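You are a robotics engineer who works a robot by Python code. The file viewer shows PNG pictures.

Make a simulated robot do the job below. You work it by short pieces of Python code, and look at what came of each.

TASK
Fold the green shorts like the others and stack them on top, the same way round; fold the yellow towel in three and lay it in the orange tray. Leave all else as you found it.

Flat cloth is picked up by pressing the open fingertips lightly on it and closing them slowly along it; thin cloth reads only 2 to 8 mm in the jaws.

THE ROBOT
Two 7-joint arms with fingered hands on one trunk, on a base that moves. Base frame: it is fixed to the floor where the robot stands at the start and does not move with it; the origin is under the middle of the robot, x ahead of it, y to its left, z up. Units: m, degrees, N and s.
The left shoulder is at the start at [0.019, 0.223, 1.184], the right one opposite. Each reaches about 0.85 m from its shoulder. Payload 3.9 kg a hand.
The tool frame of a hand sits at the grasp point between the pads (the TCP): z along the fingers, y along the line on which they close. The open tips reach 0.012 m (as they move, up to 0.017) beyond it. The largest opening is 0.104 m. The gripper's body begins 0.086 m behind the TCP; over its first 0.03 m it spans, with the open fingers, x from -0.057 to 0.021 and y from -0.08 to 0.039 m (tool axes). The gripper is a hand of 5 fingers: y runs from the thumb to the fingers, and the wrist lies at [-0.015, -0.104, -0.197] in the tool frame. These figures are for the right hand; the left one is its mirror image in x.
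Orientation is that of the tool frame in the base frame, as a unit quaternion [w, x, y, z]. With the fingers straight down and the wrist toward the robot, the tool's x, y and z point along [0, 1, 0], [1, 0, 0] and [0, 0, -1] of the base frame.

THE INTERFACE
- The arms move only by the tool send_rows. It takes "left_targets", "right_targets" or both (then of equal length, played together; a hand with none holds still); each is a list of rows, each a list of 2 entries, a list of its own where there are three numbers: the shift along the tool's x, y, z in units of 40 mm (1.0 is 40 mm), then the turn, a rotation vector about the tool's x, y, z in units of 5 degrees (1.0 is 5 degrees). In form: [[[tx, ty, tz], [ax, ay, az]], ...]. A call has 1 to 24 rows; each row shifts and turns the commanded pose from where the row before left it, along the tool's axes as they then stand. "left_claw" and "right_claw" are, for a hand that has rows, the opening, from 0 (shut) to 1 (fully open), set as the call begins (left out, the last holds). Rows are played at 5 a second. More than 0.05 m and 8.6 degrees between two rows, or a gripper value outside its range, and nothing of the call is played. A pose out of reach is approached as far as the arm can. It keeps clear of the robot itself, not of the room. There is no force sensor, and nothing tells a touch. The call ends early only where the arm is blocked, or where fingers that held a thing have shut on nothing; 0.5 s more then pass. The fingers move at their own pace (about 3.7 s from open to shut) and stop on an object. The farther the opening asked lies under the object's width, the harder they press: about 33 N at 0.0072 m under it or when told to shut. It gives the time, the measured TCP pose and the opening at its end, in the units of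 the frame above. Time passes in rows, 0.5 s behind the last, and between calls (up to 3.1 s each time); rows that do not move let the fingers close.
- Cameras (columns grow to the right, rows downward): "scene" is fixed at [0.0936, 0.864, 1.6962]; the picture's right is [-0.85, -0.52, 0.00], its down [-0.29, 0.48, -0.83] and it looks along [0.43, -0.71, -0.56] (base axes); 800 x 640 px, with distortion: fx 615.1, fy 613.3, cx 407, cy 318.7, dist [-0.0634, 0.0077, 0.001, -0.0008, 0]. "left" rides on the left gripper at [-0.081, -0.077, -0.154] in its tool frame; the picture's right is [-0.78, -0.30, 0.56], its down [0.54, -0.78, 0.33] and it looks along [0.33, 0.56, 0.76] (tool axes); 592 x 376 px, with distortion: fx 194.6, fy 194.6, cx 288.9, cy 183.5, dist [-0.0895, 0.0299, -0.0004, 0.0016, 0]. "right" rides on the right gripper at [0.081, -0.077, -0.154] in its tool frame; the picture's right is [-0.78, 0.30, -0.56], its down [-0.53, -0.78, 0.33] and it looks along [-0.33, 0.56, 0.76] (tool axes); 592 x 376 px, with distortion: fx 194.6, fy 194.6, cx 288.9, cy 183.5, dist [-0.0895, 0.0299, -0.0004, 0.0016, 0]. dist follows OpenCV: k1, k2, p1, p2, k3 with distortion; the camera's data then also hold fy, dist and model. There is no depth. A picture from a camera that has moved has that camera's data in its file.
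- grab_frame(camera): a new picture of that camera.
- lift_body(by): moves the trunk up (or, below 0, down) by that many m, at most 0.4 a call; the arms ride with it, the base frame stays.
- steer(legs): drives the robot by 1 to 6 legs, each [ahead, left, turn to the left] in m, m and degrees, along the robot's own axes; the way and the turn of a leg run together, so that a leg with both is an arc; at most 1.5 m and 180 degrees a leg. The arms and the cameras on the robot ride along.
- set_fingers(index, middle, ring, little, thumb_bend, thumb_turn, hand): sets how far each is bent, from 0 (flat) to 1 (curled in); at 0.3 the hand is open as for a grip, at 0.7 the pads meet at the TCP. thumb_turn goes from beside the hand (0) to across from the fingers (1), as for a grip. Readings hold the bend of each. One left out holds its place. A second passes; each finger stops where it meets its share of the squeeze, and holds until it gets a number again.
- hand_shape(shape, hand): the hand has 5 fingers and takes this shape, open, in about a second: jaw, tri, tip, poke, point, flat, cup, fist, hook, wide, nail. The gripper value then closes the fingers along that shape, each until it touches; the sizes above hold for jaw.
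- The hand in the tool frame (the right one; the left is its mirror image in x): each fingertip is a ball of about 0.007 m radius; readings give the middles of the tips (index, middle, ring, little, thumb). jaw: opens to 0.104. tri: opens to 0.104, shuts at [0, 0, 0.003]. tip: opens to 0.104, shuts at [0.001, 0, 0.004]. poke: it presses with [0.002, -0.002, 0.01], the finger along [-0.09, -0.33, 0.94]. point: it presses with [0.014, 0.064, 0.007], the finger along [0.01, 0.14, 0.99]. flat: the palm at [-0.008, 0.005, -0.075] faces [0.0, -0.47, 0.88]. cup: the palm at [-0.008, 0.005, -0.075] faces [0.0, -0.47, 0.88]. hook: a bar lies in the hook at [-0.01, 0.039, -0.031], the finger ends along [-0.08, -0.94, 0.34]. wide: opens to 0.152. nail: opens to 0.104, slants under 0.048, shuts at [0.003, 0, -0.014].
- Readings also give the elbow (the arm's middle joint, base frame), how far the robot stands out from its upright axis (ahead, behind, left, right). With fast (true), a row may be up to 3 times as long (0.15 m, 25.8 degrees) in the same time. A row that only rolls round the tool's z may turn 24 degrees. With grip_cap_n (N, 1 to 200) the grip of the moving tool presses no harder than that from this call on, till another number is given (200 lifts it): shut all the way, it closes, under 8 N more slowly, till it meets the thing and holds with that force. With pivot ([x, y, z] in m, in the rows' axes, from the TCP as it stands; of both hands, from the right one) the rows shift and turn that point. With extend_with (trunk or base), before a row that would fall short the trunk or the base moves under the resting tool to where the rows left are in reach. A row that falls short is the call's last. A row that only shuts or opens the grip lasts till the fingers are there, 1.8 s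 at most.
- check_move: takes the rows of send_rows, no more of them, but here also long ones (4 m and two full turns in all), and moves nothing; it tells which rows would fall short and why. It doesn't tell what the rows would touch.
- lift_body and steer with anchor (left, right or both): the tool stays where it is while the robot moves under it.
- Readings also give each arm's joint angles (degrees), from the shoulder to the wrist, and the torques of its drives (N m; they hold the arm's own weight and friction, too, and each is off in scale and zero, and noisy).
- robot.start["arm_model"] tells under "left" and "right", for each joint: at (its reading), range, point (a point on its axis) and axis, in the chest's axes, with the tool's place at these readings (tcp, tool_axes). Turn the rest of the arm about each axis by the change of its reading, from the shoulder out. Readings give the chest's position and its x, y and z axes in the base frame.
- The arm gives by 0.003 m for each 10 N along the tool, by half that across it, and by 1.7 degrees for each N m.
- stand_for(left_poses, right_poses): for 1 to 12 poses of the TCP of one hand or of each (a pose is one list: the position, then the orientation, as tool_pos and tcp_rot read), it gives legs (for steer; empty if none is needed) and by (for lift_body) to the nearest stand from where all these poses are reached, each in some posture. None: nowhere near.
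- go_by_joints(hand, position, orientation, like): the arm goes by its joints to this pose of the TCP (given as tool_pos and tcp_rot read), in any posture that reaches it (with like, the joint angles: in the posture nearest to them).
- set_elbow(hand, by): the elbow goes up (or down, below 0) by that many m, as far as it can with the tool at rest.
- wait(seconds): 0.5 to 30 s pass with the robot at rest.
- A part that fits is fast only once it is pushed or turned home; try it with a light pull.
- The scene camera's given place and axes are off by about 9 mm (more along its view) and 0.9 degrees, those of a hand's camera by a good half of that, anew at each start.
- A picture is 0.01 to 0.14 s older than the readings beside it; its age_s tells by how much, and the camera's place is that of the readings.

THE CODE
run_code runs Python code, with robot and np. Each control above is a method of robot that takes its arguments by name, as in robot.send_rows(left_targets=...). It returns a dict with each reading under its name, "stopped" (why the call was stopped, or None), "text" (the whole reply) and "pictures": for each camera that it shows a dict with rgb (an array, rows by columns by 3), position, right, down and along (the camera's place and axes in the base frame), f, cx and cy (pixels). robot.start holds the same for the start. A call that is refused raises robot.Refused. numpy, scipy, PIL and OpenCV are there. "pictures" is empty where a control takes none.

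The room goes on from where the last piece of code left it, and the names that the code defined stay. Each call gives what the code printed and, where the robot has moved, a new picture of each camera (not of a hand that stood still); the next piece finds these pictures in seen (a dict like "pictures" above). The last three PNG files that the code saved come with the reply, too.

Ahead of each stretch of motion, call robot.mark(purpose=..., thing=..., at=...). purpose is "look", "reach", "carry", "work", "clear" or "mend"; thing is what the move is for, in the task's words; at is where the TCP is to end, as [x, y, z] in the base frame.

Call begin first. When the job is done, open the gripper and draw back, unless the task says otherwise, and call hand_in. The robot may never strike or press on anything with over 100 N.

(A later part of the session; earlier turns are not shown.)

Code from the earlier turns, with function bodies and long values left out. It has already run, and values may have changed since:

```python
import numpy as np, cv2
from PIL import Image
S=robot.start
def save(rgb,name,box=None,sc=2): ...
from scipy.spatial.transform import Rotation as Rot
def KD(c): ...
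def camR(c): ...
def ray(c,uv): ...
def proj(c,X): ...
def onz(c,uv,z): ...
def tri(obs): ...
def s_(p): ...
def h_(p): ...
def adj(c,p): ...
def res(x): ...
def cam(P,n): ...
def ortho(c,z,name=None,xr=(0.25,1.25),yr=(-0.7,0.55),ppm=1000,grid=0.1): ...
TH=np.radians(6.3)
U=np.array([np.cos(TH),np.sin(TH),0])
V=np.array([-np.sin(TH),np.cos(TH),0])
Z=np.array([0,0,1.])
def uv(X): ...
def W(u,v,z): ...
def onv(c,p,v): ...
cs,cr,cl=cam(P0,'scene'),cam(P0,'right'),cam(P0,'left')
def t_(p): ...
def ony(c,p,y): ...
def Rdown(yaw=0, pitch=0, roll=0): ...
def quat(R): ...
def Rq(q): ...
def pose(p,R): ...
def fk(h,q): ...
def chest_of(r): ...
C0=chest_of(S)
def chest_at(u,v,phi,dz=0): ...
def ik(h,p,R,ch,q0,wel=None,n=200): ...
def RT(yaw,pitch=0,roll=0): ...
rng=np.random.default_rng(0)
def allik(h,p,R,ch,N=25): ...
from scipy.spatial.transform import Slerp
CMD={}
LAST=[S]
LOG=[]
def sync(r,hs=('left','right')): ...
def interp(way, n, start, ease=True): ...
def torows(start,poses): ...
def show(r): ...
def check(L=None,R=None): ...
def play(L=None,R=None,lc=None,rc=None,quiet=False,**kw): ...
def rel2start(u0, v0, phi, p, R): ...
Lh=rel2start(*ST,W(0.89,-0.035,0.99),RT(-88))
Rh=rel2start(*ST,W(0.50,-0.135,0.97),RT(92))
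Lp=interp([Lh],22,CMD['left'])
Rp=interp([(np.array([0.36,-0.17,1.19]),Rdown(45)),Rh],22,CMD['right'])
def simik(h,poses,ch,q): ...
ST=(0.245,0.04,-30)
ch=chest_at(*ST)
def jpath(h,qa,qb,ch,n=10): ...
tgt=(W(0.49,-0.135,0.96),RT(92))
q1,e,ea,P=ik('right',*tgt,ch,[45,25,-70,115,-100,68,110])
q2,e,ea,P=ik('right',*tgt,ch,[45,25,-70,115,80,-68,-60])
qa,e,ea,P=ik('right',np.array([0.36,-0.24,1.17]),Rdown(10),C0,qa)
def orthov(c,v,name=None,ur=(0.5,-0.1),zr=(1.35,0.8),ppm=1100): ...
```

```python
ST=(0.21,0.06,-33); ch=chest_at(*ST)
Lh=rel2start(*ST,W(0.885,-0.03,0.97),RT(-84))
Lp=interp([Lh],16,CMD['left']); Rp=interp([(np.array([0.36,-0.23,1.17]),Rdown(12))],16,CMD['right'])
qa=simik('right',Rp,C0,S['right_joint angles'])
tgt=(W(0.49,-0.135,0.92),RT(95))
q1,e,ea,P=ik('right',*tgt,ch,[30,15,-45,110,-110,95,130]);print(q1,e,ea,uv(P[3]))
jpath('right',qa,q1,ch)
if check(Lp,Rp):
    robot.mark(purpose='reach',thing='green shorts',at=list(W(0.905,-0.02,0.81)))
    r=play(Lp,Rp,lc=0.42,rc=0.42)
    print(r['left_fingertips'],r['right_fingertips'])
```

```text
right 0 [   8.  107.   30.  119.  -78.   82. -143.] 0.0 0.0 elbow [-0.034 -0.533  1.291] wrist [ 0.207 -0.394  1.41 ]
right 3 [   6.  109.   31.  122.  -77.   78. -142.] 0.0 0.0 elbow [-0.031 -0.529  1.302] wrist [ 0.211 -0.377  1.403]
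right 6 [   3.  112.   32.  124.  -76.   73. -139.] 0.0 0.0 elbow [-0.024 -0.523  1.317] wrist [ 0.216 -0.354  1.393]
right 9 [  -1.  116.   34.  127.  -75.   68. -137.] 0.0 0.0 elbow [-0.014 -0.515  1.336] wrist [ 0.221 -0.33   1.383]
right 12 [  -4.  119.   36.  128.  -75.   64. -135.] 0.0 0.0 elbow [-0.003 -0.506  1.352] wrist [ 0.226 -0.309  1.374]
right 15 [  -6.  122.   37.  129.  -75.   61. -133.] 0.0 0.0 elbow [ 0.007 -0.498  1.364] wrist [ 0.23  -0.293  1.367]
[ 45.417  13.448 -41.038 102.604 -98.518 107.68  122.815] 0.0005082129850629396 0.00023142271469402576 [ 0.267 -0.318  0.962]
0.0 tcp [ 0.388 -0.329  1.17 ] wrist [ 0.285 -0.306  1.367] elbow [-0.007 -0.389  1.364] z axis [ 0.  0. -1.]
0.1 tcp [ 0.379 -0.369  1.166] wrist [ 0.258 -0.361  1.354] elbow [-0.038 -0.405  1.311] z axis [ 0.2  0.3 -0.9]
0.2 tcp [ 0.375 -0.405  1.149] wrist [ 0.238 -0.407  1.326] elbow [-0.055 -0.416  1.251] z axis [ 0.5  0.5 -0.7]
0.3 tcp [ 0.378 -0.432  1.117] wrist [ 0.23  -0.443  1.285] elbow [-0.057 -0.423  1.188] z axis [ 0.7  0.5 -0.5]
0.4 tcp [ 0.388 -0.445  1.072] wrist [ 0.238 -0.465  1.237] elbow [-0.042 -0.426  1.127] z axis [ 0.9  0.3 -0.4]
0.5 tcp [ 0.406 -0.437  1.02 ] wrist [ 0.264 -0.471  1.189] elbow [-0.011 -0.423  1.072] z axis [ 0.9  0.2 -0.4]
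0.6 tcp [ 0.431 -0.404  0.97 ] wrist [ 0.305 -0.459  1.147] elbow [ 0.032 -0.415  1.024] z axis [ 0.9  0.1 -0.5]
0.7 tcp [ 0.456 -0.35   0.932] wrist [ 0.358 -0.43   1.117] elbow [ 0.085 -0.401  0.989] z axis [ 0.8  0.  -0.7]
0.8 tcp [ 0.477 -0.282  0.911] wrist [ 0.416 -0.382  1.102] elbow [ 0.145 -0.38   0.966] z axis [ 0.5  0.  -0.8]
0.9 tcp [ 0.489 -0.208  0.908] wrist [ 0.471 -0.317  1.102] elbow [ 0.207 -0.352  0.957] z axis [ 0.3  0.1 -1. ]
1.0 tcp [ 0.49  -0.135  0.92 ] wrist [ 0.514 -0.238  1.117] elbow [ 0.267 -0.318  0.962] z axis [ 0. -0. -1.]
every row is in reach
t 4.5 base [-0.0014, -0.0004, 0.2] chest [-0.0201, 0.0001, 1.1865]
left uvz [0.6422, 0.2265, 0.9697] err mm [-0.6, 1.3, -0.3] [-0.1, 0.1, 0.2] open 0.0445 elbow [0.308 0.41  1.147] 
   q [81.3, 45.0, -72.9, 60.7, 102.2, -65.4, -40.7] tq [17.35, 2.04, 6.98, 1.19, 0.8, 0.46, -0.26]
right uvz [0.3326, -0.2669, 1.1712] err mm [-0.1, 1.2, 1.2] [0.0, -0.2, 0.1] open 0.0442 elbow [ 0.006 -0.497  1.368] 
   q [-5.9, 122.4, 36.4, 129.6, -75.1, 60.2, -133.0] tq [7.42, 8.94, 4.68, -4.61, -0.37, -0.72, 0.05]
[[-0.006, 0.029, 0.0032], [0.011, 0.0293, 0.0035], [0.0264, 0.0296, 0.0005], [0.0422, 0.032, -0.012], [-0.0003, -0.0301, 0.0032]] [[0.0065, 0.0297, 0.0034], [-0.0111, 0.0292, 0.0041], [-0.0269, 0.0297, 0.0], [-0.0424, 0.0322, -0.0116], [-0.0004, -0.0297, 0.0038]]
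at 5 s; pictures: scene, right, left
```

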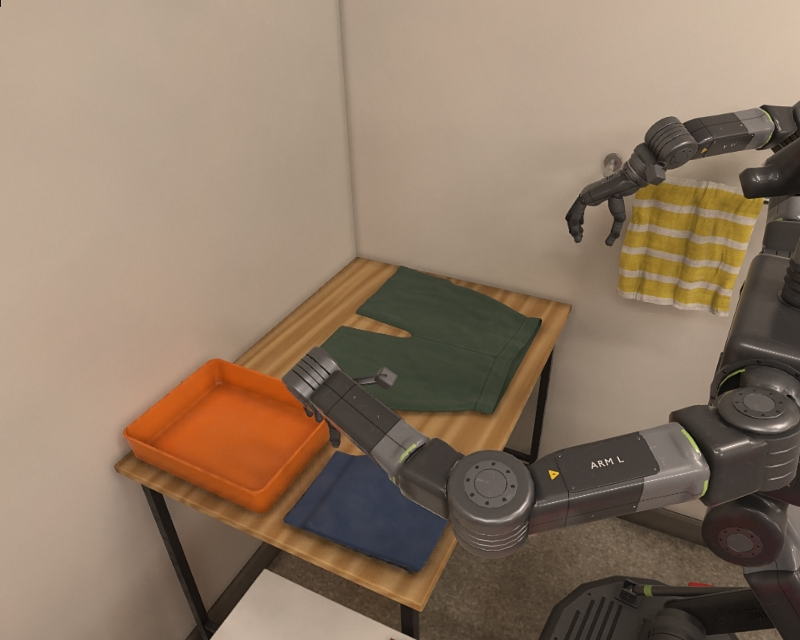

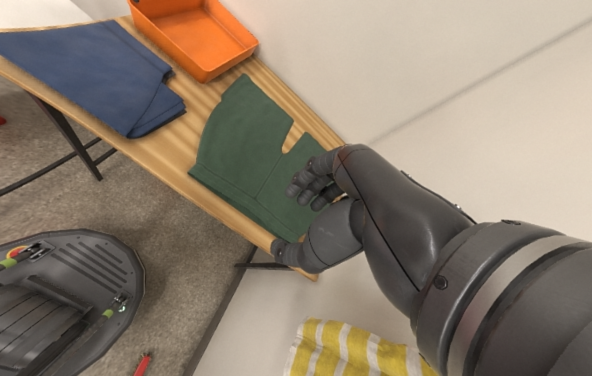

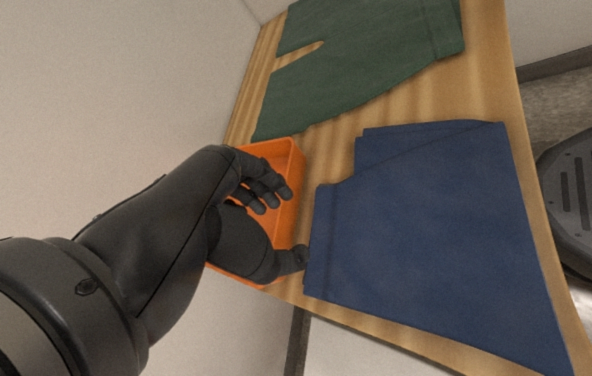

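```python
P1=dict(seen); qa=LAST[0]['right_joint angles']
def jclear(qa,qb,ch):
    m=[0,0,0]; fw=9
    for t in np.linspace(0,1,21):
        q=np.array(qa)*(1-t)+np.array(qb)*t; p,T,P,A=fk('right',q); fw=min(fw,p[0]); P=P@ch[1].T+ch[0]; p=ch[1]@p+ch[0]
        m=np.minimum(m,[p@V,P[5]@V,P[3]@V])
    return m,round(fw,3)
for p,yaw in [((0.49,-0.135,0.98),95),((0.45,-0.12,0.98),80),((0.44,-0.14,1.0),70),((0.42,-0.14,1.02),70),((0.45,-0.16,1.02),50),((0.43,-0.17,1.02),40)]:
    for like in ([30,25,-45,125,-100,95,100],[45,35,-50,125,-80,85,100]):
        q1,e,ea,P=ik('right',W(*p),RT(yaw),ch,like);print(p,yaw,np.round(q1),round(e,1),uv(P[3]),*jclear(qa,q1,ch))
save(P1['left']['rgb'],'l0.png',(190,0,592,376),3.2)
save(P1['right']['rgb'],'r0.png',(0,0,400,376),3.2)
save(P1['scene']['rgb'],'s0.png',(330,130,680,430),4)
```

```text
(0.49, -0.135, 0.98) 95 [ 54.  14. -42. 104. -90. 108. 130.] 0.0 [ 0.289 -0.339  1.001] [-0.434 -0.466 -0.429] 0.366
(0.49, -0.135, 0.98) 95 [ 64.  22. -56. 104. -81.  95. 129.] 0.0 [ 0.28  -0.381  1.049] [-0.426 -0.463 -0.436] 0.366
(0.45, -0.12, 0.98) 80 [ 48.  19. -39. 120. -95. 104. 149.] 0.0 [ 0.253 -0.345  0.977] [-0.408 -0.429 -0.427] 0.325
(0.45, -0.12, 0.98) 80 [ 58.  28. -53. 120. -88.  89. 149.] 0.0 [ 0.242 -0.394  1.031] [-0.403 -0.426 -0.435] 0.325
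(0.44, -0.14, 1.0) 70 [ 48.  23. -35. 124. -95. 103. 158.] 0.0 [ 0.238 -0.362  0.984] [-0.404 -0.417 -0.428] 0.327
(0.44, -0.14, 1.0) 70 [ 59.  33. -49. 124. -88.  88. 158.] 0.0 [ 0.22 -0.41  1.04] [-0.4   -0.415 -0.437] 0.327
(0.42, -0.14, 1.02) 70 [ 51.  25. -34. 128. -90. 103. 162.] 0.0 [ 0.235 -0.376  0.999] [-0.392 -0.408 -0.43 ] 0.309
(0.42, -0.14, 1.02) 70 [ 61.  35. -47. 128. -84.  88. 162.] 0.0 [ 0.213 -0.42   1.055] [-0.388 -0.405 -0.44 ] 0.309
(0.45, -0.16, 1.02) 50 [  43.   16.  -23.  128. -107.  112.  169.] 5.0 [ 0.247 -0.328  0.957] [-0.418 -0.411 -0.425] 0.349
(0.45, -0.16, 1.02) 50 [ 124.   43. -120.  128.  -68.   34.  169.] 0.0 [ 0.172 -0.434  1.311] [-0.377 -0.405 -0.466] 0.345
(0.43, -0.17, 1.02) 40 [  35.   17.  -16.  134. -111.  112.  169.] 17.0 [ 0.215 -0.317  0.931] [-0.412 -0.398 -0.424] 0.344
(0.43, -0.17, 1.02) 40 [ 145.   35. -144.  134.  -57.   16.  169.] 1.1 [ 0.156 -0.384  1.395] [-0.353 -0.394 -0.465] 0.33
at 5 s; pictures: l0.png, r0.png, s0.png
```

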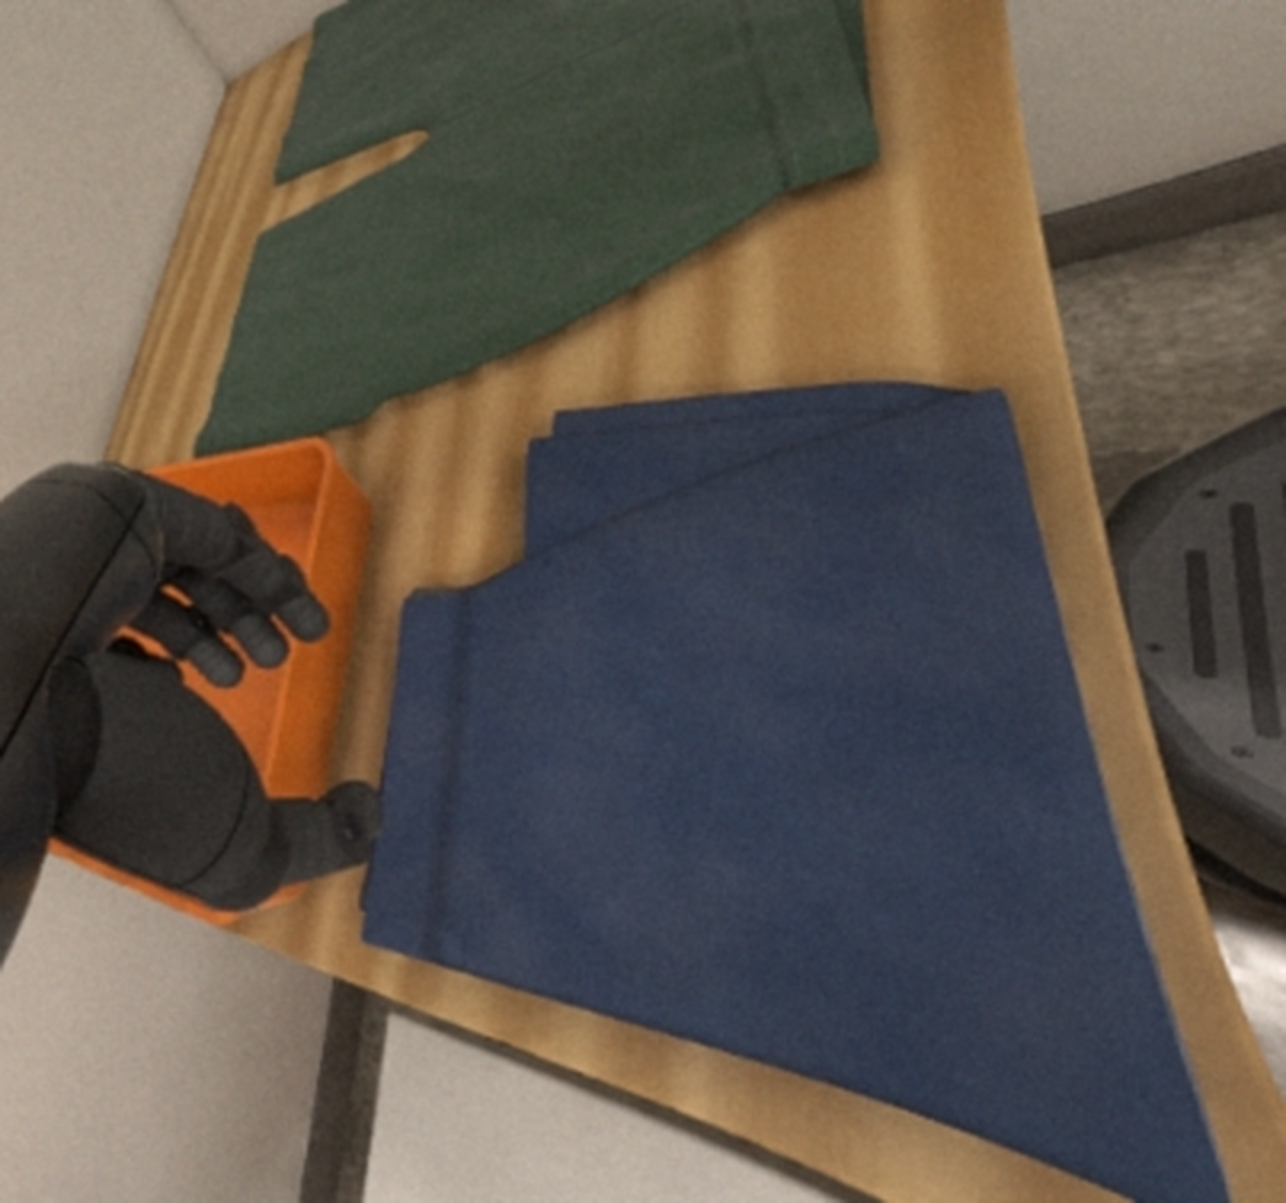

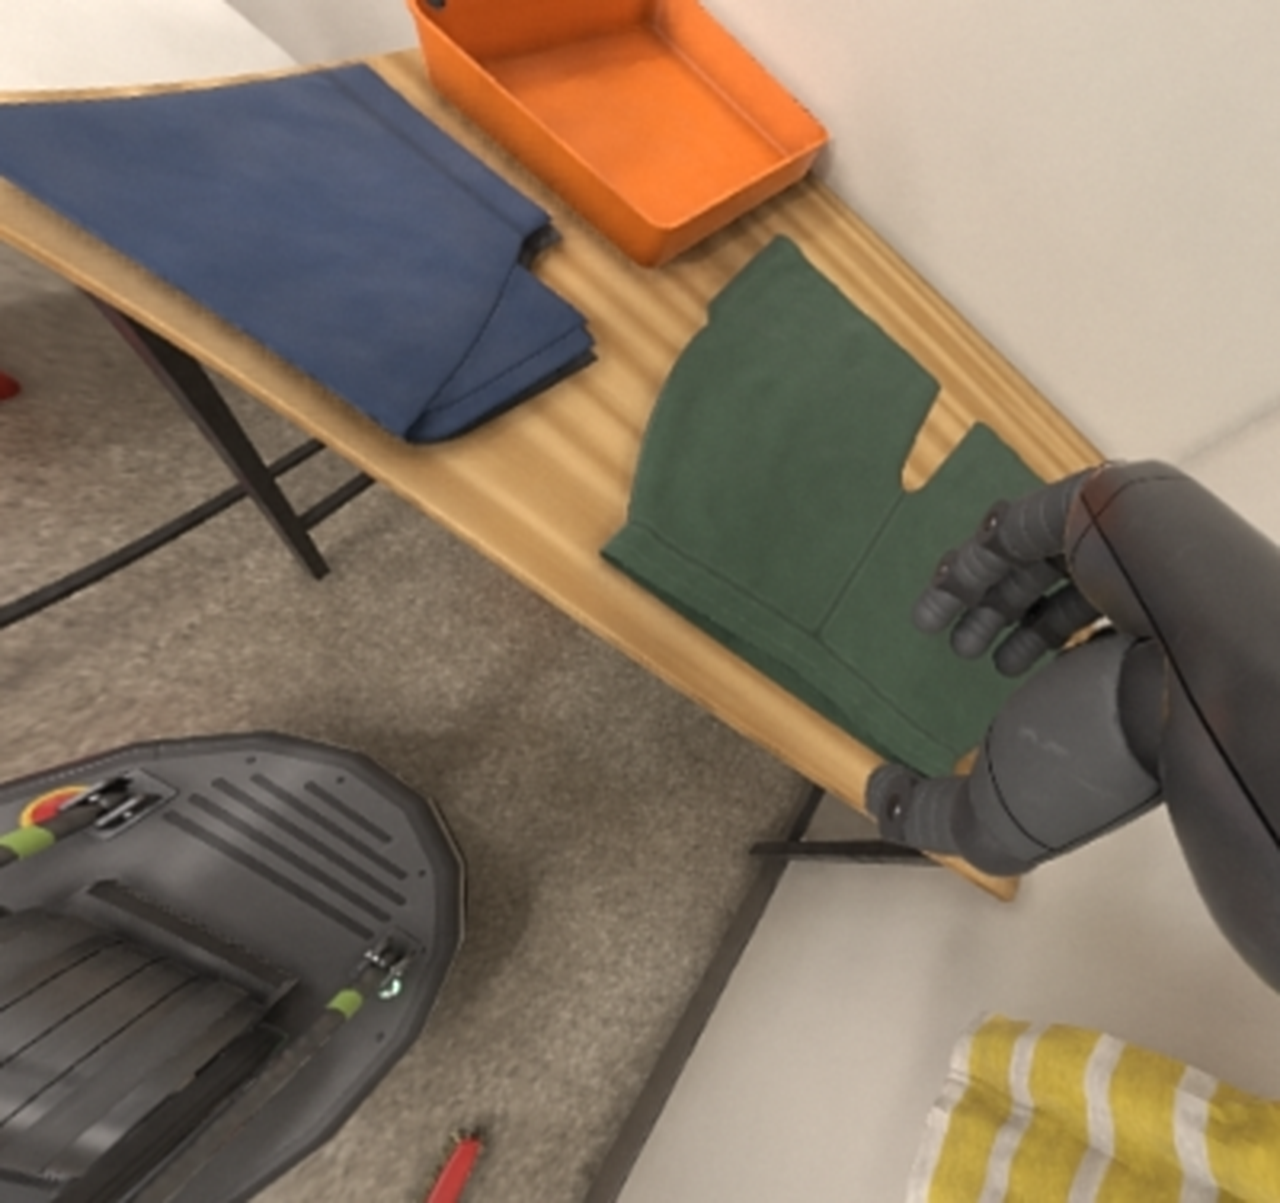

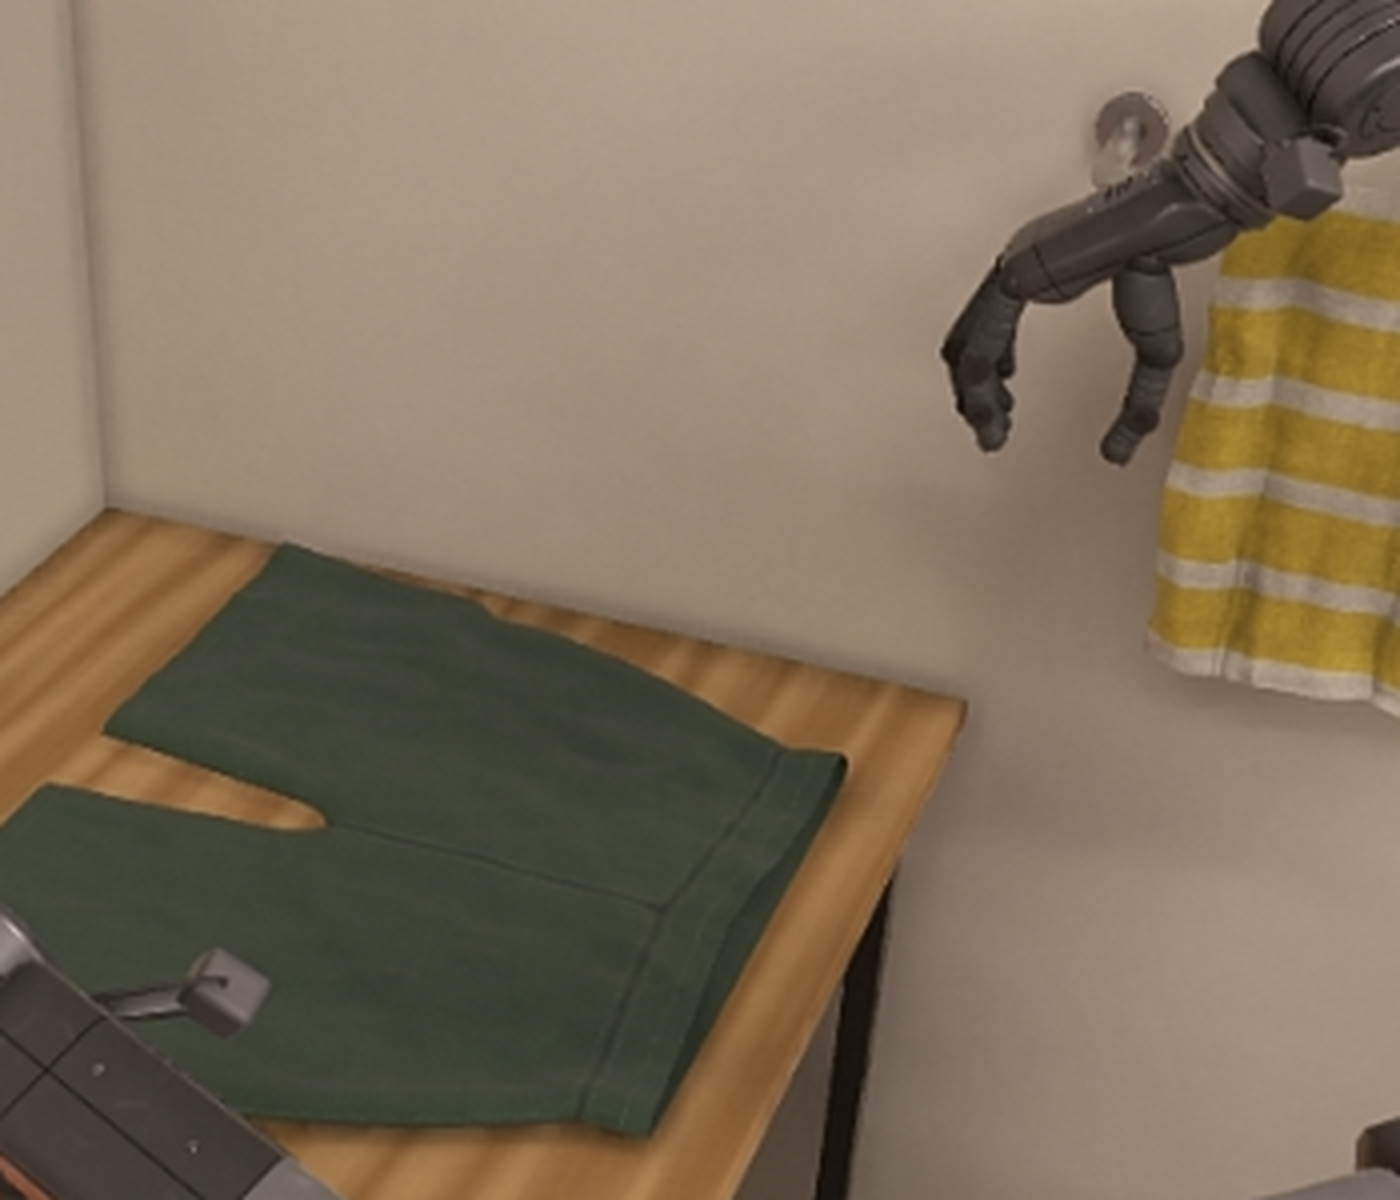

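```python
for p,yaw in [((0.45,-0.12,0.98),80),((0.44,-0.12,0.97),92),((0.42,-0.14,1.02),70),((0.42,-0.13,1.0),90)]:
    for like in ([30,25,-45,125,80,-95,-50],[45,35,-50,125,100,-85,-50]):
        q1,e,ea,P=ik('right',W(*p),RT(yaw),ch,like);print(p,yaw,np.round(q1),round(e,1),uv(P[3]),*jclear(qa,q1,ch))
q1,e,ea,P=ik('right',W(0.43,-0.13,0.99),RT(88),ch,[38,30,-48,125,90,-90,-50]);print(q1);jpath('right',qa,q1,ch)
```

```text
(0.45, -0.12, 0.98) 80 [  48.   19.  -40.  120.   86. -103.  -31.] 0.0 [ 0.253 -0.348  0.98 ] [-0.539 -0.429 -0.428] 0.325
(0.45, -0.12, 0.98) 80 [ 58.  28. -52. 120.  92. -89. -31.] 0.0 [ 0.242 -0.393  1.03 ] [-0.508 -0.426 -0.434] 0.325
(0.44, -0.12, 0.97) 92 [  48.   19.  -42.  117.   90. -105.  -41.] 0.0 [ 0.255 -0.347  0.98 ] [-0.55  -0.435 -0.428] 0.317
(0.44, -0.12, 0.97) 92 [ 58.  27. -54. 117.  97. -93. -42.] 0.0 [ 0.247 -0.39   1.028] [-0.52  -0.433 -0.434] 0.317
(0.42, -0.14, 1.02) 70 [  51.   25.  -34.  128.   90. -103.  -18.] 0.0 [ 0.235 -0.376  0.999] [-0.51  -0.408 -0.43 ] 0.309
(0.42, -0.14, 1.02) 70 [ 60.  35. -46. 128.  95. -89. -18.] 0.0 [ 0.214 -0.418  1.051] [-0.479 -0.405 -0.44 ] 0.309
(0.42, -0.13, 1.0) 90 [  51.   22.  -39.  122.   95. -106.  -35.] 0.0 [ 0.251 -0.363  0.994] [-0.533 -0.424 -0.429] 0.304
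(0.42, -0.13, 1.0) 90 [ 60.  30. -50. 122. 101. -93. -37.] 0.0 [ 0.237 -0.403  1.043] [-0.504 -0.421 -0.437] 0.304
[ 54.461  26.03  -45.265 120.231  95.732 -98.371 -36.567]
0.0 tcp [ 0.388 -0.328  1.17 ] wrist [ 0.285 -0.305  1.367] elbow [-0.007 -0.387  1.366] z axis [ 0. -0. -1.]
0.1 tcp [ 0.411 -0.279  1.207] wrist [ 0.258 -0.348  1.354] elbow [-0.039 -0.4    1.319] z axis [ 0.3  0.6 -0.8]
0.2 tcp [ 0.429 -0.275  1.285] wrist [ 0.238 -0.383  1.33 ] elbow [-0.057 -0.411  1.267] z axis [ 0.5  0.8 -0.2]
0.3 tcp [ 0.432 -0.33   1.357] wrist [ 0.231 -0.408  1.298] elbow [-0.06  -0.42   1.212] z axis [0.6 0.7 0.4]
0.4 tcp [ 0.43  -0.422  1.376] wrist [ 0.237 -0.423  1.263] elbow [-0.048 -0.427  1.158] z axis [0.5 0.2 0.8]
0.5 tcp [ 0.445 -0.503  1.323] wrist [ 0.257 -0.425  1.229] elbow [-0.021 -0.431  1.108] z axis [ 0.5 -0.4  0.8]
0.6 tcp [ 0.484 -0.523  1.22 ] wrist [ 0.289 -0.414  1.201] elbow [ 0.018 -0.432  1.067] z axis [ 0.6 -0.7  0.4]
0.7 tcp [ 0.528 -0.464  1.11 ] wrist [ 0.329 -0.389  1.182] elbow [ 0.067 -0.428  1.035] z axis [ 0.6 -0.7 -0.2]
0.8 tcp [ 0.543 -0.344  1.03 ] wrist [ 0.372 -0.35   1.175] elbow [ 0.123 -0.419  1.016] z axis [ 0.6 -0.4 -0.7]
0.9 tcp [ 0.507 -0.216  0.992] wrist [ 0.411 -0.298  1.177] elbow [ 0.183 -0.404  1.008] z axis [ 0.4 -0.1 -0.9]
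1.0 tcp [ 0.43 -0.13  0.99] wrist [ 0.441 -0.235  1.187] elbow [ 0.242 -0.383  1.013] z axis [ 0.  0. -1.]
at 5 s; pictures: none, as the robot has not moved
```

```python
def base_uv(r=None):
    b=(r or LAST[0])['robot x, y, heading']; p=uv([b[0],b[1],0]); return p[0],p[1],b[2]-np.degrees(TH)
def leg_to(u,v,phi,frm=None):
    u0,v0,p0=frm or base_uv(); t=np.radians(phi-p0); a=np.radians(p0)+t/2
    d=np.array([u-u0,v-v0]); k=1/np.sinc(t/2/np.pi)
    return [float(k*(d[0]*np.cos(a)+d[1]*np.sin(a))),float(k*(-d[0]*np.sin(a)+d[1]*np.cos(a))),float(phi-p0)]
def after(r):
    LAST[0]=r; LOG.append(r); sync(r); show(r); print('base uv',np.round(base_uv(),3),'out',r['stands out']); return r
lg=leg_to(*ST);print(lg)
r=after(robot.steer(legs=[lg]))
```

```text
[0.18074218501448908, 0.12870217609416057, -26.9]
t 6.8 base [0.2026, 0.0816, -27.0] chest [0.1878, 0.0908, 1.1865]
left uvz [0.8883, -0.0329, 0.9693] err mm [0.0, 0.0, 0.0] [0.0, 0.0, 0.0] open 0.0445 elbow [0.673 0.283 1.147] 
   q [81.3, 44.9, -72.9, 60.5, 102.2, -65.4, -40.7] tq [16.87, 2.56, 6.79, 2.16, 0.76, 0.52, -0.17]
right uvz [0.3881, -0.3307, 1.1706] err mm [0.0, 0.0, 0.0] [0.0, 0.0, 0.0] open 0.0442 elbow [-0.009 -0.386  1.368] 
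   q [-6.0, 122.5, 36.4, 129.5, -75.1, 60.2, -133.0] tq [8.07, 8.1, 4.52, -4.15, -0.33, -0.66, -0.05]
base uv [  0.21    0.059 -33.3  ] out [0.69, 0.37, 0.51, 0.57]
at 7 s; pictures: scene, right, left
```

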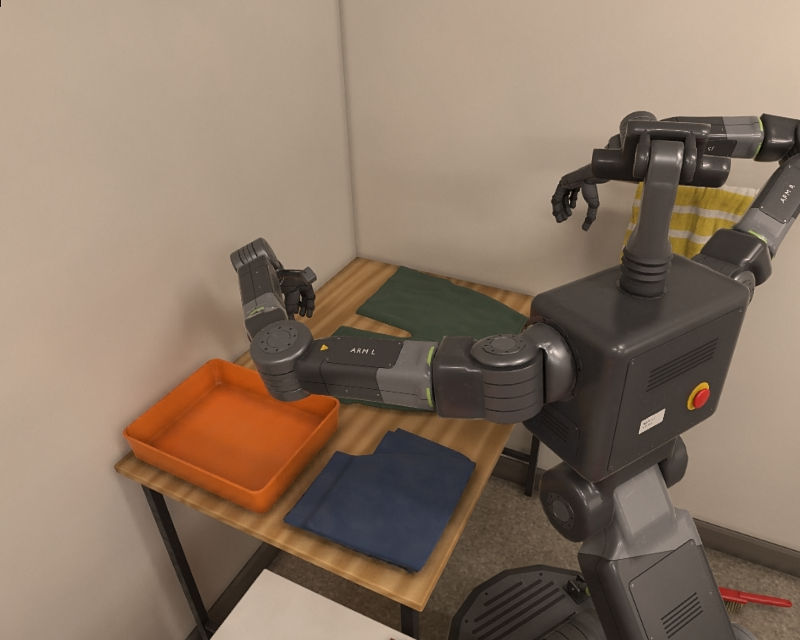

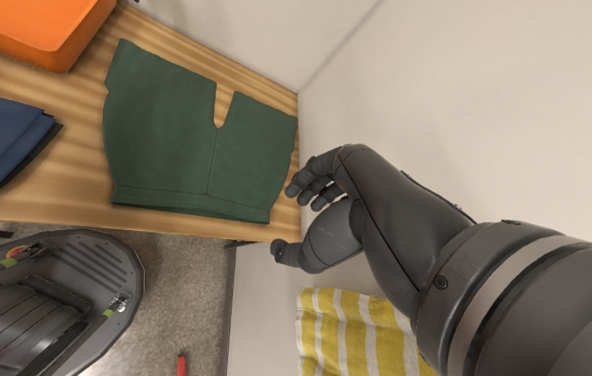

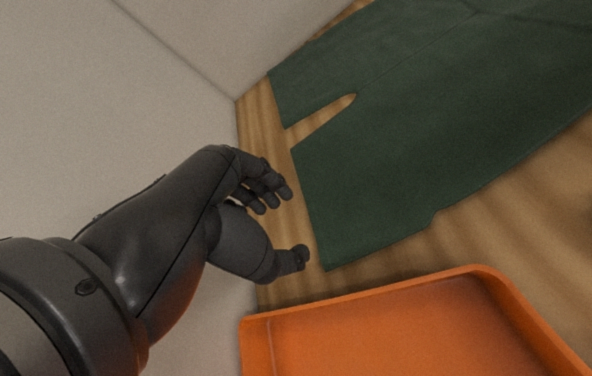

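```python
P2=dict(seen)
ch=chest_of(LAST[0]); qa=LAST[0]['right_joint angles']
tgt=(W(0.455,-0.125,0.97),RT(85))
q1,e,ea,P=ik('right',*tgt,ch,[48,21,-43,120,-93,100,145]);print(q1,e,jclear(qa,q1,ch))
robot.mark(purpose='reach',thing='green shorts',at=list(W(0.487,-0.135,0.81)))
try:
    r=after(robot.go_by_joints(hand='right',position=list(map(float,tgt[0])),orientation=list(map(float,quat(tgt[1]))),like=list(map(float,q1))))
except robot.Refused as ex: print('refused',ex)
```

```text
[ 49.462  20.78  -42.805 116.645 -91.972 101.123 142.093] 0.00012768376847911085 (array([-0.412, -0.435, -0.426]), np.float64(0.33))
refused it found no way there; nothing moved
at 7 s; pictures: scene
```

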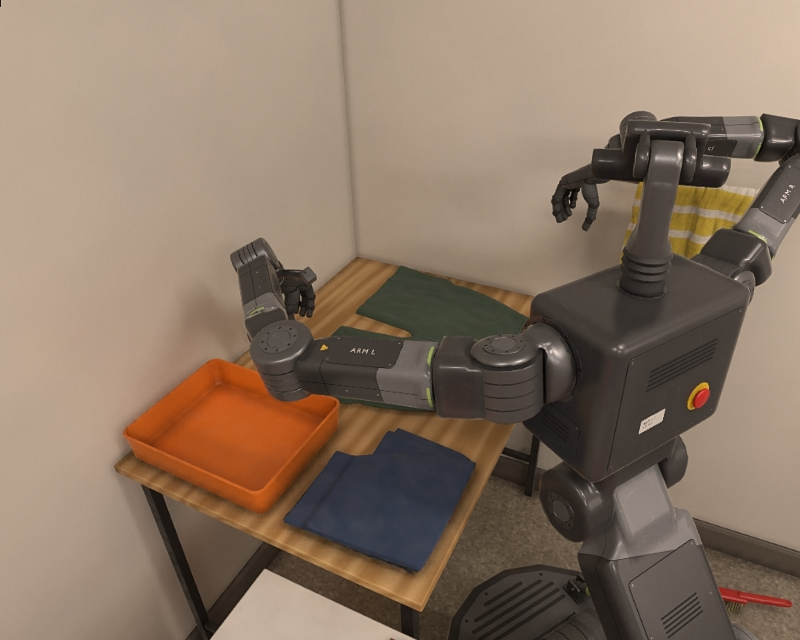

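```python
def jeval(qa,qb,ch,h='right'):
    T_=[];Wr=[];E=[]
    for t in np.linspace(0,1,17):
        q=np.array(qa)*(1-t)+np.array(qb)*t; p,T,P,A=fk(h,q); P=P@ch[1].T+ch[0]; T_.append(ch[1]@p+ch[0]);Wr.append(P[5]);E.append(P[3])
    T_=np.array(T_); d=T_[-1]-T_[0]; s=np.clip((T_-T_[0])@d/(d@d),0,1); dev=np.linalg.norm(T_-T_[0]-s[:,None]*d,axis=1).max()
    dev2=np.linalg.norm(T_-T_[0]-np.linspace(0,1,17)[:,None]*d,axis=1).max()
    return dev,dev2,(T_@V).min(),(np.array(Wr)@V).min(),(np.array(E)@V).min(),T_[:,2].max(),uv(T_[-1]),uv(ch[1]@T[:,2])
out=[]
for i in range(1200):
    qb=np.array([rng.uniform(20,65),rng.uniform(20,50),rng.uniform(-65,-25),rng.uniform(112,135),rng.uniform(0,110),rng.uniform(-90,-15),rng.uniform(-60,40)])
    e=jeval(qa,qb,ch)
    if e[2]>-0.45 and e[3]>-0.435 and e[4]>-0.44: out.append((e[0],qb,e))
out.sort(key=lambda o:o[0])
for o in out[:15]: print(np.round(o[1]),np.round(o[2][:6],3),o[2][6],o[2][7].round(1))
print(jeval(qa,q1,ch))
```

```text
[ 33.  45. -62. 133.  11. -20. -53.] [ 0.068  0.132 -0.329 -0.4   -0.423  1.18 ] [ 0.547 -0.141  0.996] [ 1.  -0.2 -0.1]
[ 35.  32. -58. 134.  22. -22. -43.] [ 0.085  0.16  -0.329 -0.399 -0.423  1.214] [ 0.562 -0.064  1.065] [ 1.   0.  -0.1]
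[ 40.  49. -63. 134.  10. -33. -47.] [ 0.086  0.151 -0.331 -0.397 -0.427  1.209] [ 0.553 -0.202  0.992] [ 0.9 -0.3 -0.1]
[ 34.  23. -58. 126.   9. -19. -59.] [ 0.089  0.162 -0.329 -0.416 -0.422  1.201] [ 0.611 -0.067  1.085] [ 1.  -0.1  0.2]
[ 25.  42. -54. 134.  53. -15.  13.] [ 0.097  0.179 -0.329 -0.398 -0.422  1.205] [ 0.489 -0.048  1.006] [ 0.5  0.7 -0.5]
[ 34.  29. -51. 132.  20. -25. -22.] [ 0.099  0.172 -0.329 -0.402 -0.423  1.237] [ 0.586 -0.1    1.086] [ 1.  -0.  -0.3]
[ 50.  49. -62. 129.  25. -25. -59.] [ 0.106  0.162 -0.342 -0.407 -0.435  1.245] [ 0.586 -0.215  1.049] [ 1.  -0.3 -0. ]
[ 42.  49. -63. 132.  46. -26.  32.] [ 0.107  0.196 -0.345 -0.401 -0.429  1.228] [ 0.507 -0.11   0.977] [ 0.4  0.5 -0.8]
[ 44.  40. -59. 119.   6. -15. -18.] [ 0.107  0.163 -0.369 -0.43  -0.428  1.22 ] [ 0.63  -0.211  1.04 ] [ 1.  -0.2 -0.2]
[ 49.  38. -57. 133.   6. -27.  39.] [ 0.109  0.163 -0.329 -0.397 -0.43   1.255] [ 0.583 -0.119  1.125] [ 0.9  0.2 -0.4]
[ 26.  40. -43. 127.  29. -21.  -9.] [ 0.109  0.182 -0.376 -0.415 -0.422  1.233] [ 0.576 -0.199  1.003] [ 0.8 -0.  -0.5]
[ 50.  31. -57. 128.   0. -31. -59.] [ 0.11   0.149 -0.33  -0.408 -0.428  1.265] [ 0.626 -0.163  1.164] [ 0.9 -0.3  0.4]
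[ 29.  34. -55. 129.  20. -24.  30.] [ 0.111  0.192 -0.345 -0.409 -0.422  1.204] [ 0.559 -0.077  0.995] [ 0.7  0.4 -0.6]
[ 58.  33. -51. 133.   9. -17. -42.] [ 0.111  0.128 -0.329 -0.396 -0.435  1.322] [ 0.576 -0.122  1.281] [ 0.9 -0.1  0.5]
[ 30.  41. -51. 125.  25. -20.  23.] [ 0.112  0.186 -0.371 -0.418 -0.423  1.217] [ 0.57  -0.16   0.981] [ 0.7  0.3 -0.7]
(np.float64(0.14501407756499587), np.float64(0.17700685579404274), np.float64(-0.4112642776959571), np.float64(-0.4346318374866347), np.float64(-0.42586778359534205), np.float64(1.1719034036371572), array([ 0.455, -0.125,  0.97 ]), array([ 0., -0., -1.]))
at 7 s; pictures: none, as the robot has not moved
```

```python
qb=np.array([36,41,-58,129,44,-28,14.]); e=jeval(qa,qb,ch); print(e)
p,T,P,A=fk('right',qb); p=ch[1]@p+ch[0]; T=ch[1]@T
simik('right',interp([(W(0.487,-0.135,0.87),RT(95))],12,(p,T)),ch,qb)
try:
    r=after(robot.go_by_joints(hand='right',position=list(map(float,p)),orientation=list(map(float,quat(T))),like=list(map(float,qb))))
except robot.Refused as ex: print('refused',ex)
```

```text
(np.float64(0.12280914199510592), np.float64(0.21730968403991868), np.float64(-0.36035558479158486), np.float64(-0.4087059803958354), np.float64(-0.42401050398418755), np.float64(1.229805311003748), array([ 0.532, -0.094,  0.967]), array([ 0.511,  0.408, -0.756]))
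right 0 [ 41.  43. -63. 127.  52. -26.   8.] 0.0 0.0 elbow [ 0.132 -0.405  0.999] wrist [ 0.376 -0.232  1.049]
right 3 [ 54.  44. -71. 120.  86. -32. -27.] 0.0 0.0 elbow [ 0.157 -0.426  1.039] wrist [ 0.409 -0.259  1.059]
right 6 [ 60.  39. -72. 111. 100. -52. -48.] 0.0 0.0 elbow [ 0.196 -0.422  1.049] wrist [ 0.456 -0.267  1.068]
right 9 [ 65.  32. -77. 104. 102. -67. -59.] 0.0 0.0 elbow [ 0.238 -0.411  1.061] wrist [ 0.495 -0.252  1.07 ]
right 11 [ 67.  29. -80. 101. 101. -73. -63.] 0.0 0.0 elbow [ 0.257 -0.403  1.067] wrist [ 0.511 -0.238  1.067]
refused it found no way there; nothing moved
at 7 s; pictures: scene
```

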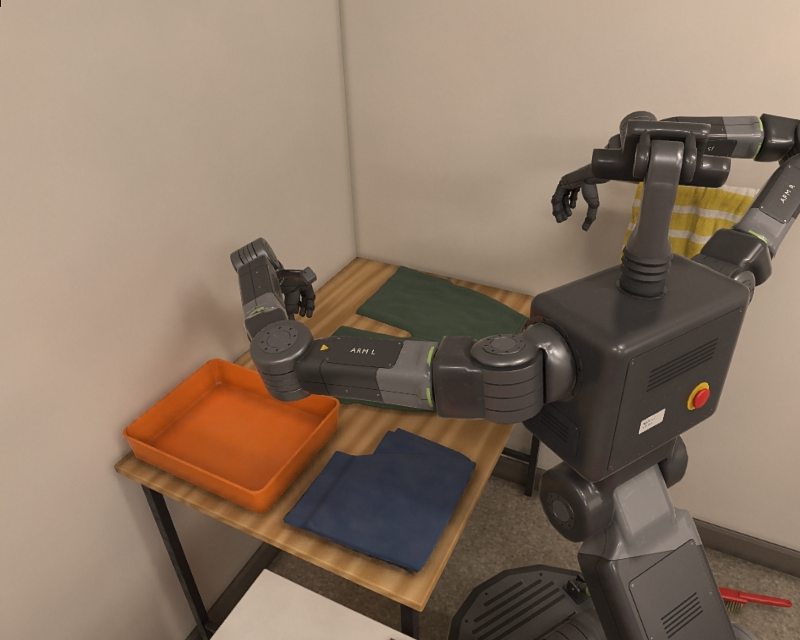

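```python
done=False
for qb in ([36,43,-60,131,28,-22,-15],[34,45,-62,132,15,-20,-40],[25,50,-50,132,5,-15,-45],[15,60,-35,132,0,-12,-55]):
    qb=np.array(qb,float); e=jeval(qa,qb,ch); print(qb,np.round(e[:6],3),e[6],e[7])
    p,T,P,A=fk('right',qb); p=ch[1]@p+ch[0]; T=ch[1]@T
    q=qb
    for pp,RR in interp([(W(0.487,-0.135,0.87),RT(95))],16,(p,T)): q,e1,e2,P=ik('right',pp,RR,ch,q)
    print('  then',np.round(q),uv(P[3]))
    if q[5]>0: continue
    try:
        r=after(robot.go_by_joints(hand='right',position=list(map(float,p)),orientation=list(map(float,quat(T))),like=list(map(float,qb)))); done=True; break
    except robot.Refused as ex: print('refused',ex)
```

```text
[ 36.  43. -60. 131.  28. -22. -15.] [ 0.097  0.178 -0.33  -0.404 -0.424  1.211] [ 0.548 -0.122  0.983] [ 0.831  0.046 -0.555]
  then [ 76.  29. -91. 101. 108. -65. -65.] [ 0.266 -0.412  1.104]
refused it found no way there; nothing moved
[ 34.  45. -62. 132.  15. -20. -40.] [ 0.077  0.146 -0.329 -0.402 -0.424  1.188] [ 0.549 -0.142  0.985] [ 0.961 -0.145 -0.237]
  then [ 72.  29. -87. 101. 105. -68. -64.] [ 0.262 -0.41   1.089]
refused it found no way there; nothing moved
[ 25.  50. -50. 132.   5. -15. -45.] [ 0.059  0.112 -0.329 -0.402 -0.422  1.183] [ 0.545 -0.216  1.013] [ 0.953 -0.303 -0.013]
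  then [ 68.  29. -81. 101. 102. -72. -63.] [ 0.258 -0.405  1.071]
refused it found no way there; nothing moved
[ 15.  60. -35. 132.   0. -12. -55.] [ 0.059  0.095 -0.343 -0.402 -0.421  1.187] [ 0.515 -0.315  1.036] [ 0.885 -0.423  0.196]
  then [ 60.  27. -71. 101.  95. -80. -62.] [ 0.251 -0.389  1.034]
t 9.6 base [0.2027, 0.0816, -27.0] chest [0.1868, 0.0908, 1.1862]
left uvz [0.8875, -0.0327, 0.9702] err mm [0.0, 0.0, 0.0] [0.0, 0.0, 0.0] open 0.0445 elbow [0.673 0.283 1.147] 
   q [81.4, 44.9, -72.9, 60.6, 102.2, -65.5, -40.6] tq [16.61, 1.76, 6.67, 1.63, 0.75, 0.52, -0.24]
right uvz [0.5156, -0.3151, 1.0361] err mm [0.0, 0.0, 0.0] [0.0, 0.0, 0.0] open 0.0442 elbow [ 0.003 -0.404  1.022] 
   q [16.7, 60.1, -36.7, 132.3, -1.2, -13.1, -53.1] tq [8.67, 8.33, 4.88, 3.65, 0.03, 0.56, 0.02]
base uv [  0.21    0.059 -33.3  ] out [0.68, 0.37, 0.51, 0.58]
at 10 s; pictures: scene, right
```

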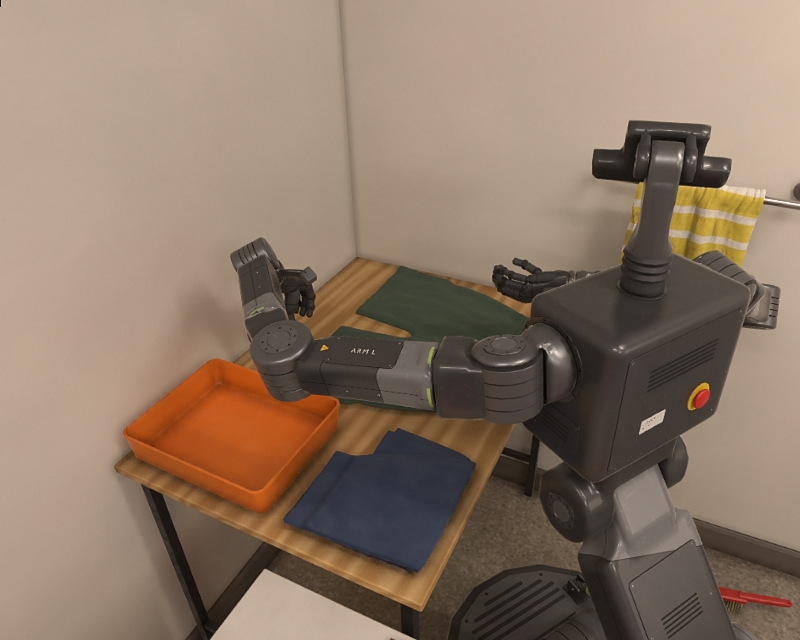

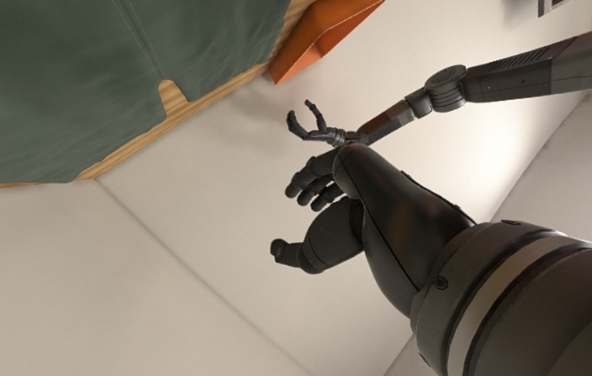

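```python
ch=chest_of(LAST[0]); qa=np.array(LAST[0]['right_joint angles'])
tgt=(W(0.487,-0.135,0.88),RT(95,-3))
qb,e,ea,P=ik('right',*tgt,ch,[50,22,-58,101,88,-90,-60]);print(qb,uv(P[3]))
def jposes(h,qa,qb,ch,n,start,end):
    def F(q): p,T,_,_=fk(h,q); return ch[1]@p+ch[0],ch[1]@T
    a,b=F(qa),F(qb); out=[]
    for t in np.arange(1,n+1)/n:
        t=0.7*t+0.3*(0.5-0.5*np.cos(np.pi*t)); p,T=F(qa*(1-t)+qb*t)
        d=Rot.from_rotvec((1-t)*Rot.from_matrix(start[1]@a[1].T).as_rotvec()+t*Rot.from_matrix(end[1]@b[1].T).as_rotvec()).as_matrix()
        out.append((p+(1-t)*(start[0]-a[0])+t*(end[0]-b[0]),d@T))
    return out
Rp=jposes('right',qa,qb,ch,24,CMD['right'],tgt)
rows=np.array(torows(CMD['right'],Rp)); print(np.linalg.norm(rows[:,0],axis=1).max()*40,np.linalg.norm(rows[:,1],axis=1).max()*5)
print(np.array([uv(p) for p,_ in Rp])[::3])
simik('right',Rp,ch,qa)
Lp=interp([(W(0.90,-0.025,0.90),RT(-84,3))],24,CMD['left'])
simik('left',Lp[-1:],ch,LAST[0]['left_joint angles'])
try: check(Lp,Rp)
except Exception as ex: print(ex)
```

```text
[ 52.383  22.274 -58.717 102.505  86.155 -91.742 -58.615] [ 0.253 -0.362  0.997]
18.048208931639223 5.371921566035177
[[ 0.521 -0.322  1.028]
 [ 0.537 -0.337  0.996]
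 [ 0.552 -0.337  0.954]
 [ 0.561 -0.315  0.911]
 [ 0.56  -0.274  0.877]
 [ 0.547 -0.226  0.86 ]
 [ 0.526 -0.181  0.859]
 [ 0.502 -0.149  0.87 ]]
right 0 [ 18.  59. -37. 131.   0. -15. -52.] 0.0 0.0 elbow [ 0.009 -0.402  1.02 ] wrist [ 0.298 -0.314  1.041]
right 3 [ 23.  56. -42. 128.   8. -23. -50.] 0.0 0.0 elbow [ 0.031 -0.404  1.012] wrist [ 0.319 -0.313  1.038]
right 6 [ 30.  53. -47. 124.  18. -32. -48.] 0.0 0.0 elbow [ 0.061 -0.408  1.007] wrist [ 0.346 -0.309  1.037]
right 9 [ 37.  48. -53. 120.  32. -42. -49.] 0.0 0.0 elbow [ 0.096 -0.41   1.005] wrist [ 0.377 -0.302  1.038]
right 12 [ 43.  43. -58. 116.  47. -51. -51.] 0.0 0.0 elbow [ 0.134 -0.409  1.005] wrist [ 0.411 -0.29   1.043]
right 15 [ 48.  38. -61. 112.  62. -61. -53.] 0.0 0.0 elbow [ 0.173 -0.403  1.006] wrist [ 0.443 -0.275  1.052]
right 18 [ 52.  32. -63. 108.  74. -72. -56.] 0.0 0.0 elbow [ 0.208 -0.394  1.009] wrist [ 0.473 -0.257  1.063]
right 21 [ 55.  27. -64. 104.  85. -81. -58.] 0.0 0.0 elbow [ 0.238 -0.384  1.015] wrist [ 0.497 -0.239  1.075]
right 23 [ 57.  25. -65. 103.  90. -86. -58.] 0.0 0.0 elbow [ 0.255 -0.377  1.019] wrist [ 0.51  -0.227  1.082]
left 0 [ 73.  44. -71.  55. 105. -59. -50.] 0.0 0.0 elbow [0.669 0.282 1.111] wrist [0.903 0.091 1.092]
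every row is in reach
at 10 s; pictures: scene
```

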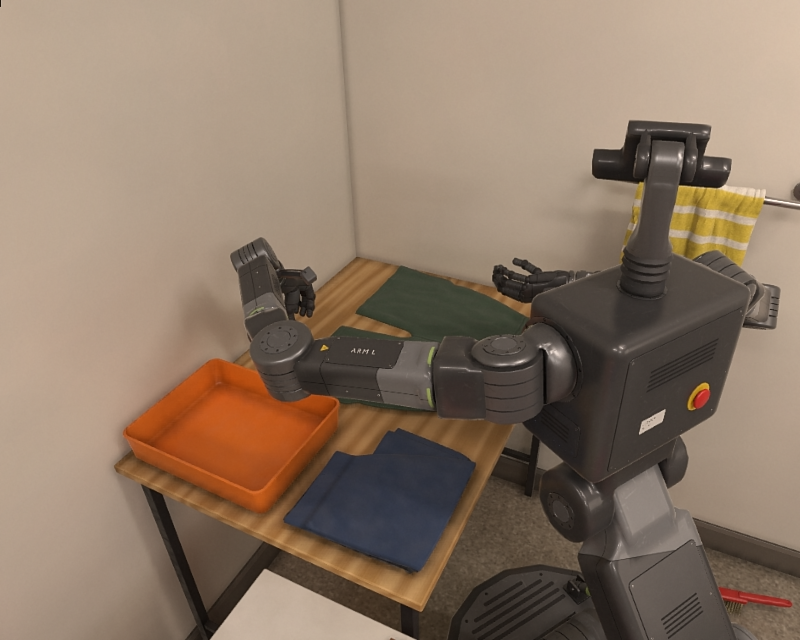

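```python
Rp0=jposes('right',qa,qb,ch,18,CMD['right'],tgt); Rl=interp([(tgt[0],CMD['right'][1])],18,CMD['right'])
Rp=[(a[0],b[1]) for a,b in zip(Rl,Rp0)]
rows=np.array(torows(CMD['right'],Rp)); print(np.linalg.norm(rows[:,0],axis=1).max()*40,np.linalg.norm(rows[:,1],axis=1).max()*5)
q=simik('right',Rp,ch,qa)
Lp=interp([(W(0.90,-0.025,0.90),RT(-84,3))],18,CMD['left'])
if check(Lp,Rp) and q[5]<0:
    r=play(Lp,Rp)
```

```text
16.337711890756644 7.1582637341139685
right 0 [ 17.  59. -37. 134.   0. -19. -52.] 0.0 0.0 elbow [ 0.007 -0.399  1.016] wrist [ 0.292 -0.298  1.046]
right 3 [ 21.  53. -41. 140.   8. -40. -48.] 0.0 0.0 elbow [ 0.037 -0.393  0.994] wrist [ 0.296 -0.256  1.067]
right 6 [ 21.  37. -33. 141.  27. -65. -56.] 2.7 0.3 elbow [ 0.087 -0.351  0.939] wrist [ 0.318 -0.234  1.096]
right 9 [ 29.  32. -36. 136.  44. -81. -50.] 0.0 0.0 elbow [ 0.14  -0.352  0.941] wrist [ 0.355 -0.232  1.117]
right 12 [ 36.  26. -39. 124.  61. -91. -51.] 0.0 0.0 elbow [ 0.186 -0.346  0.946] wrist [ 0.413 -0.24   1.116]
right 15 [ 41.  19. -43. 111.  72. -99. -56.] 0.0 0.0 elbow [ 0.227 -0.331  0.951] wrist [ 0.475 -0.236  1.098]
right 17 [  43.   15.  -46.  103.   77. -104.  -60.] 0.0 0.0 elbow [ 0.251 -0.319  0.955] wrist [ 0.51  -0.227  1.082]
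every row is in reach
t 14.3 base [0.2026, 0.0816, -27.0] chest [0.1882, 0.0915, 1.1863]
left uvz [0.9003, -0.0247, 0.8995] err mm [0.3, 0.3, -0.5] [-0.0, 0.2, -0.0] open 0.0445 elbow [0.667 0.282 1.11 ] 
   q [72.6, 43.8, -69.6, 55.2, 104.5, -59.2, -50.2] tq [17.5, 3.23, 6.09, 2.46, 0.75, 0.53, -0.18]
right uvz [0.4874, -0.1352, 0.8792] err mm [0.4, -0.2, -0.8] [-0.4, -0.4, -0.0] open 0.0442 elbow [ 0.25  -0.357  0.989] 
   q [50.7, 21.2, -56.6, 103.0, 84.0, -93.7, -58.4] tq [14.59, -0.93, 4.82, 4.0, 0.64, 0.33, 0.08]
at 14 s; pictures: scene, right, left
```

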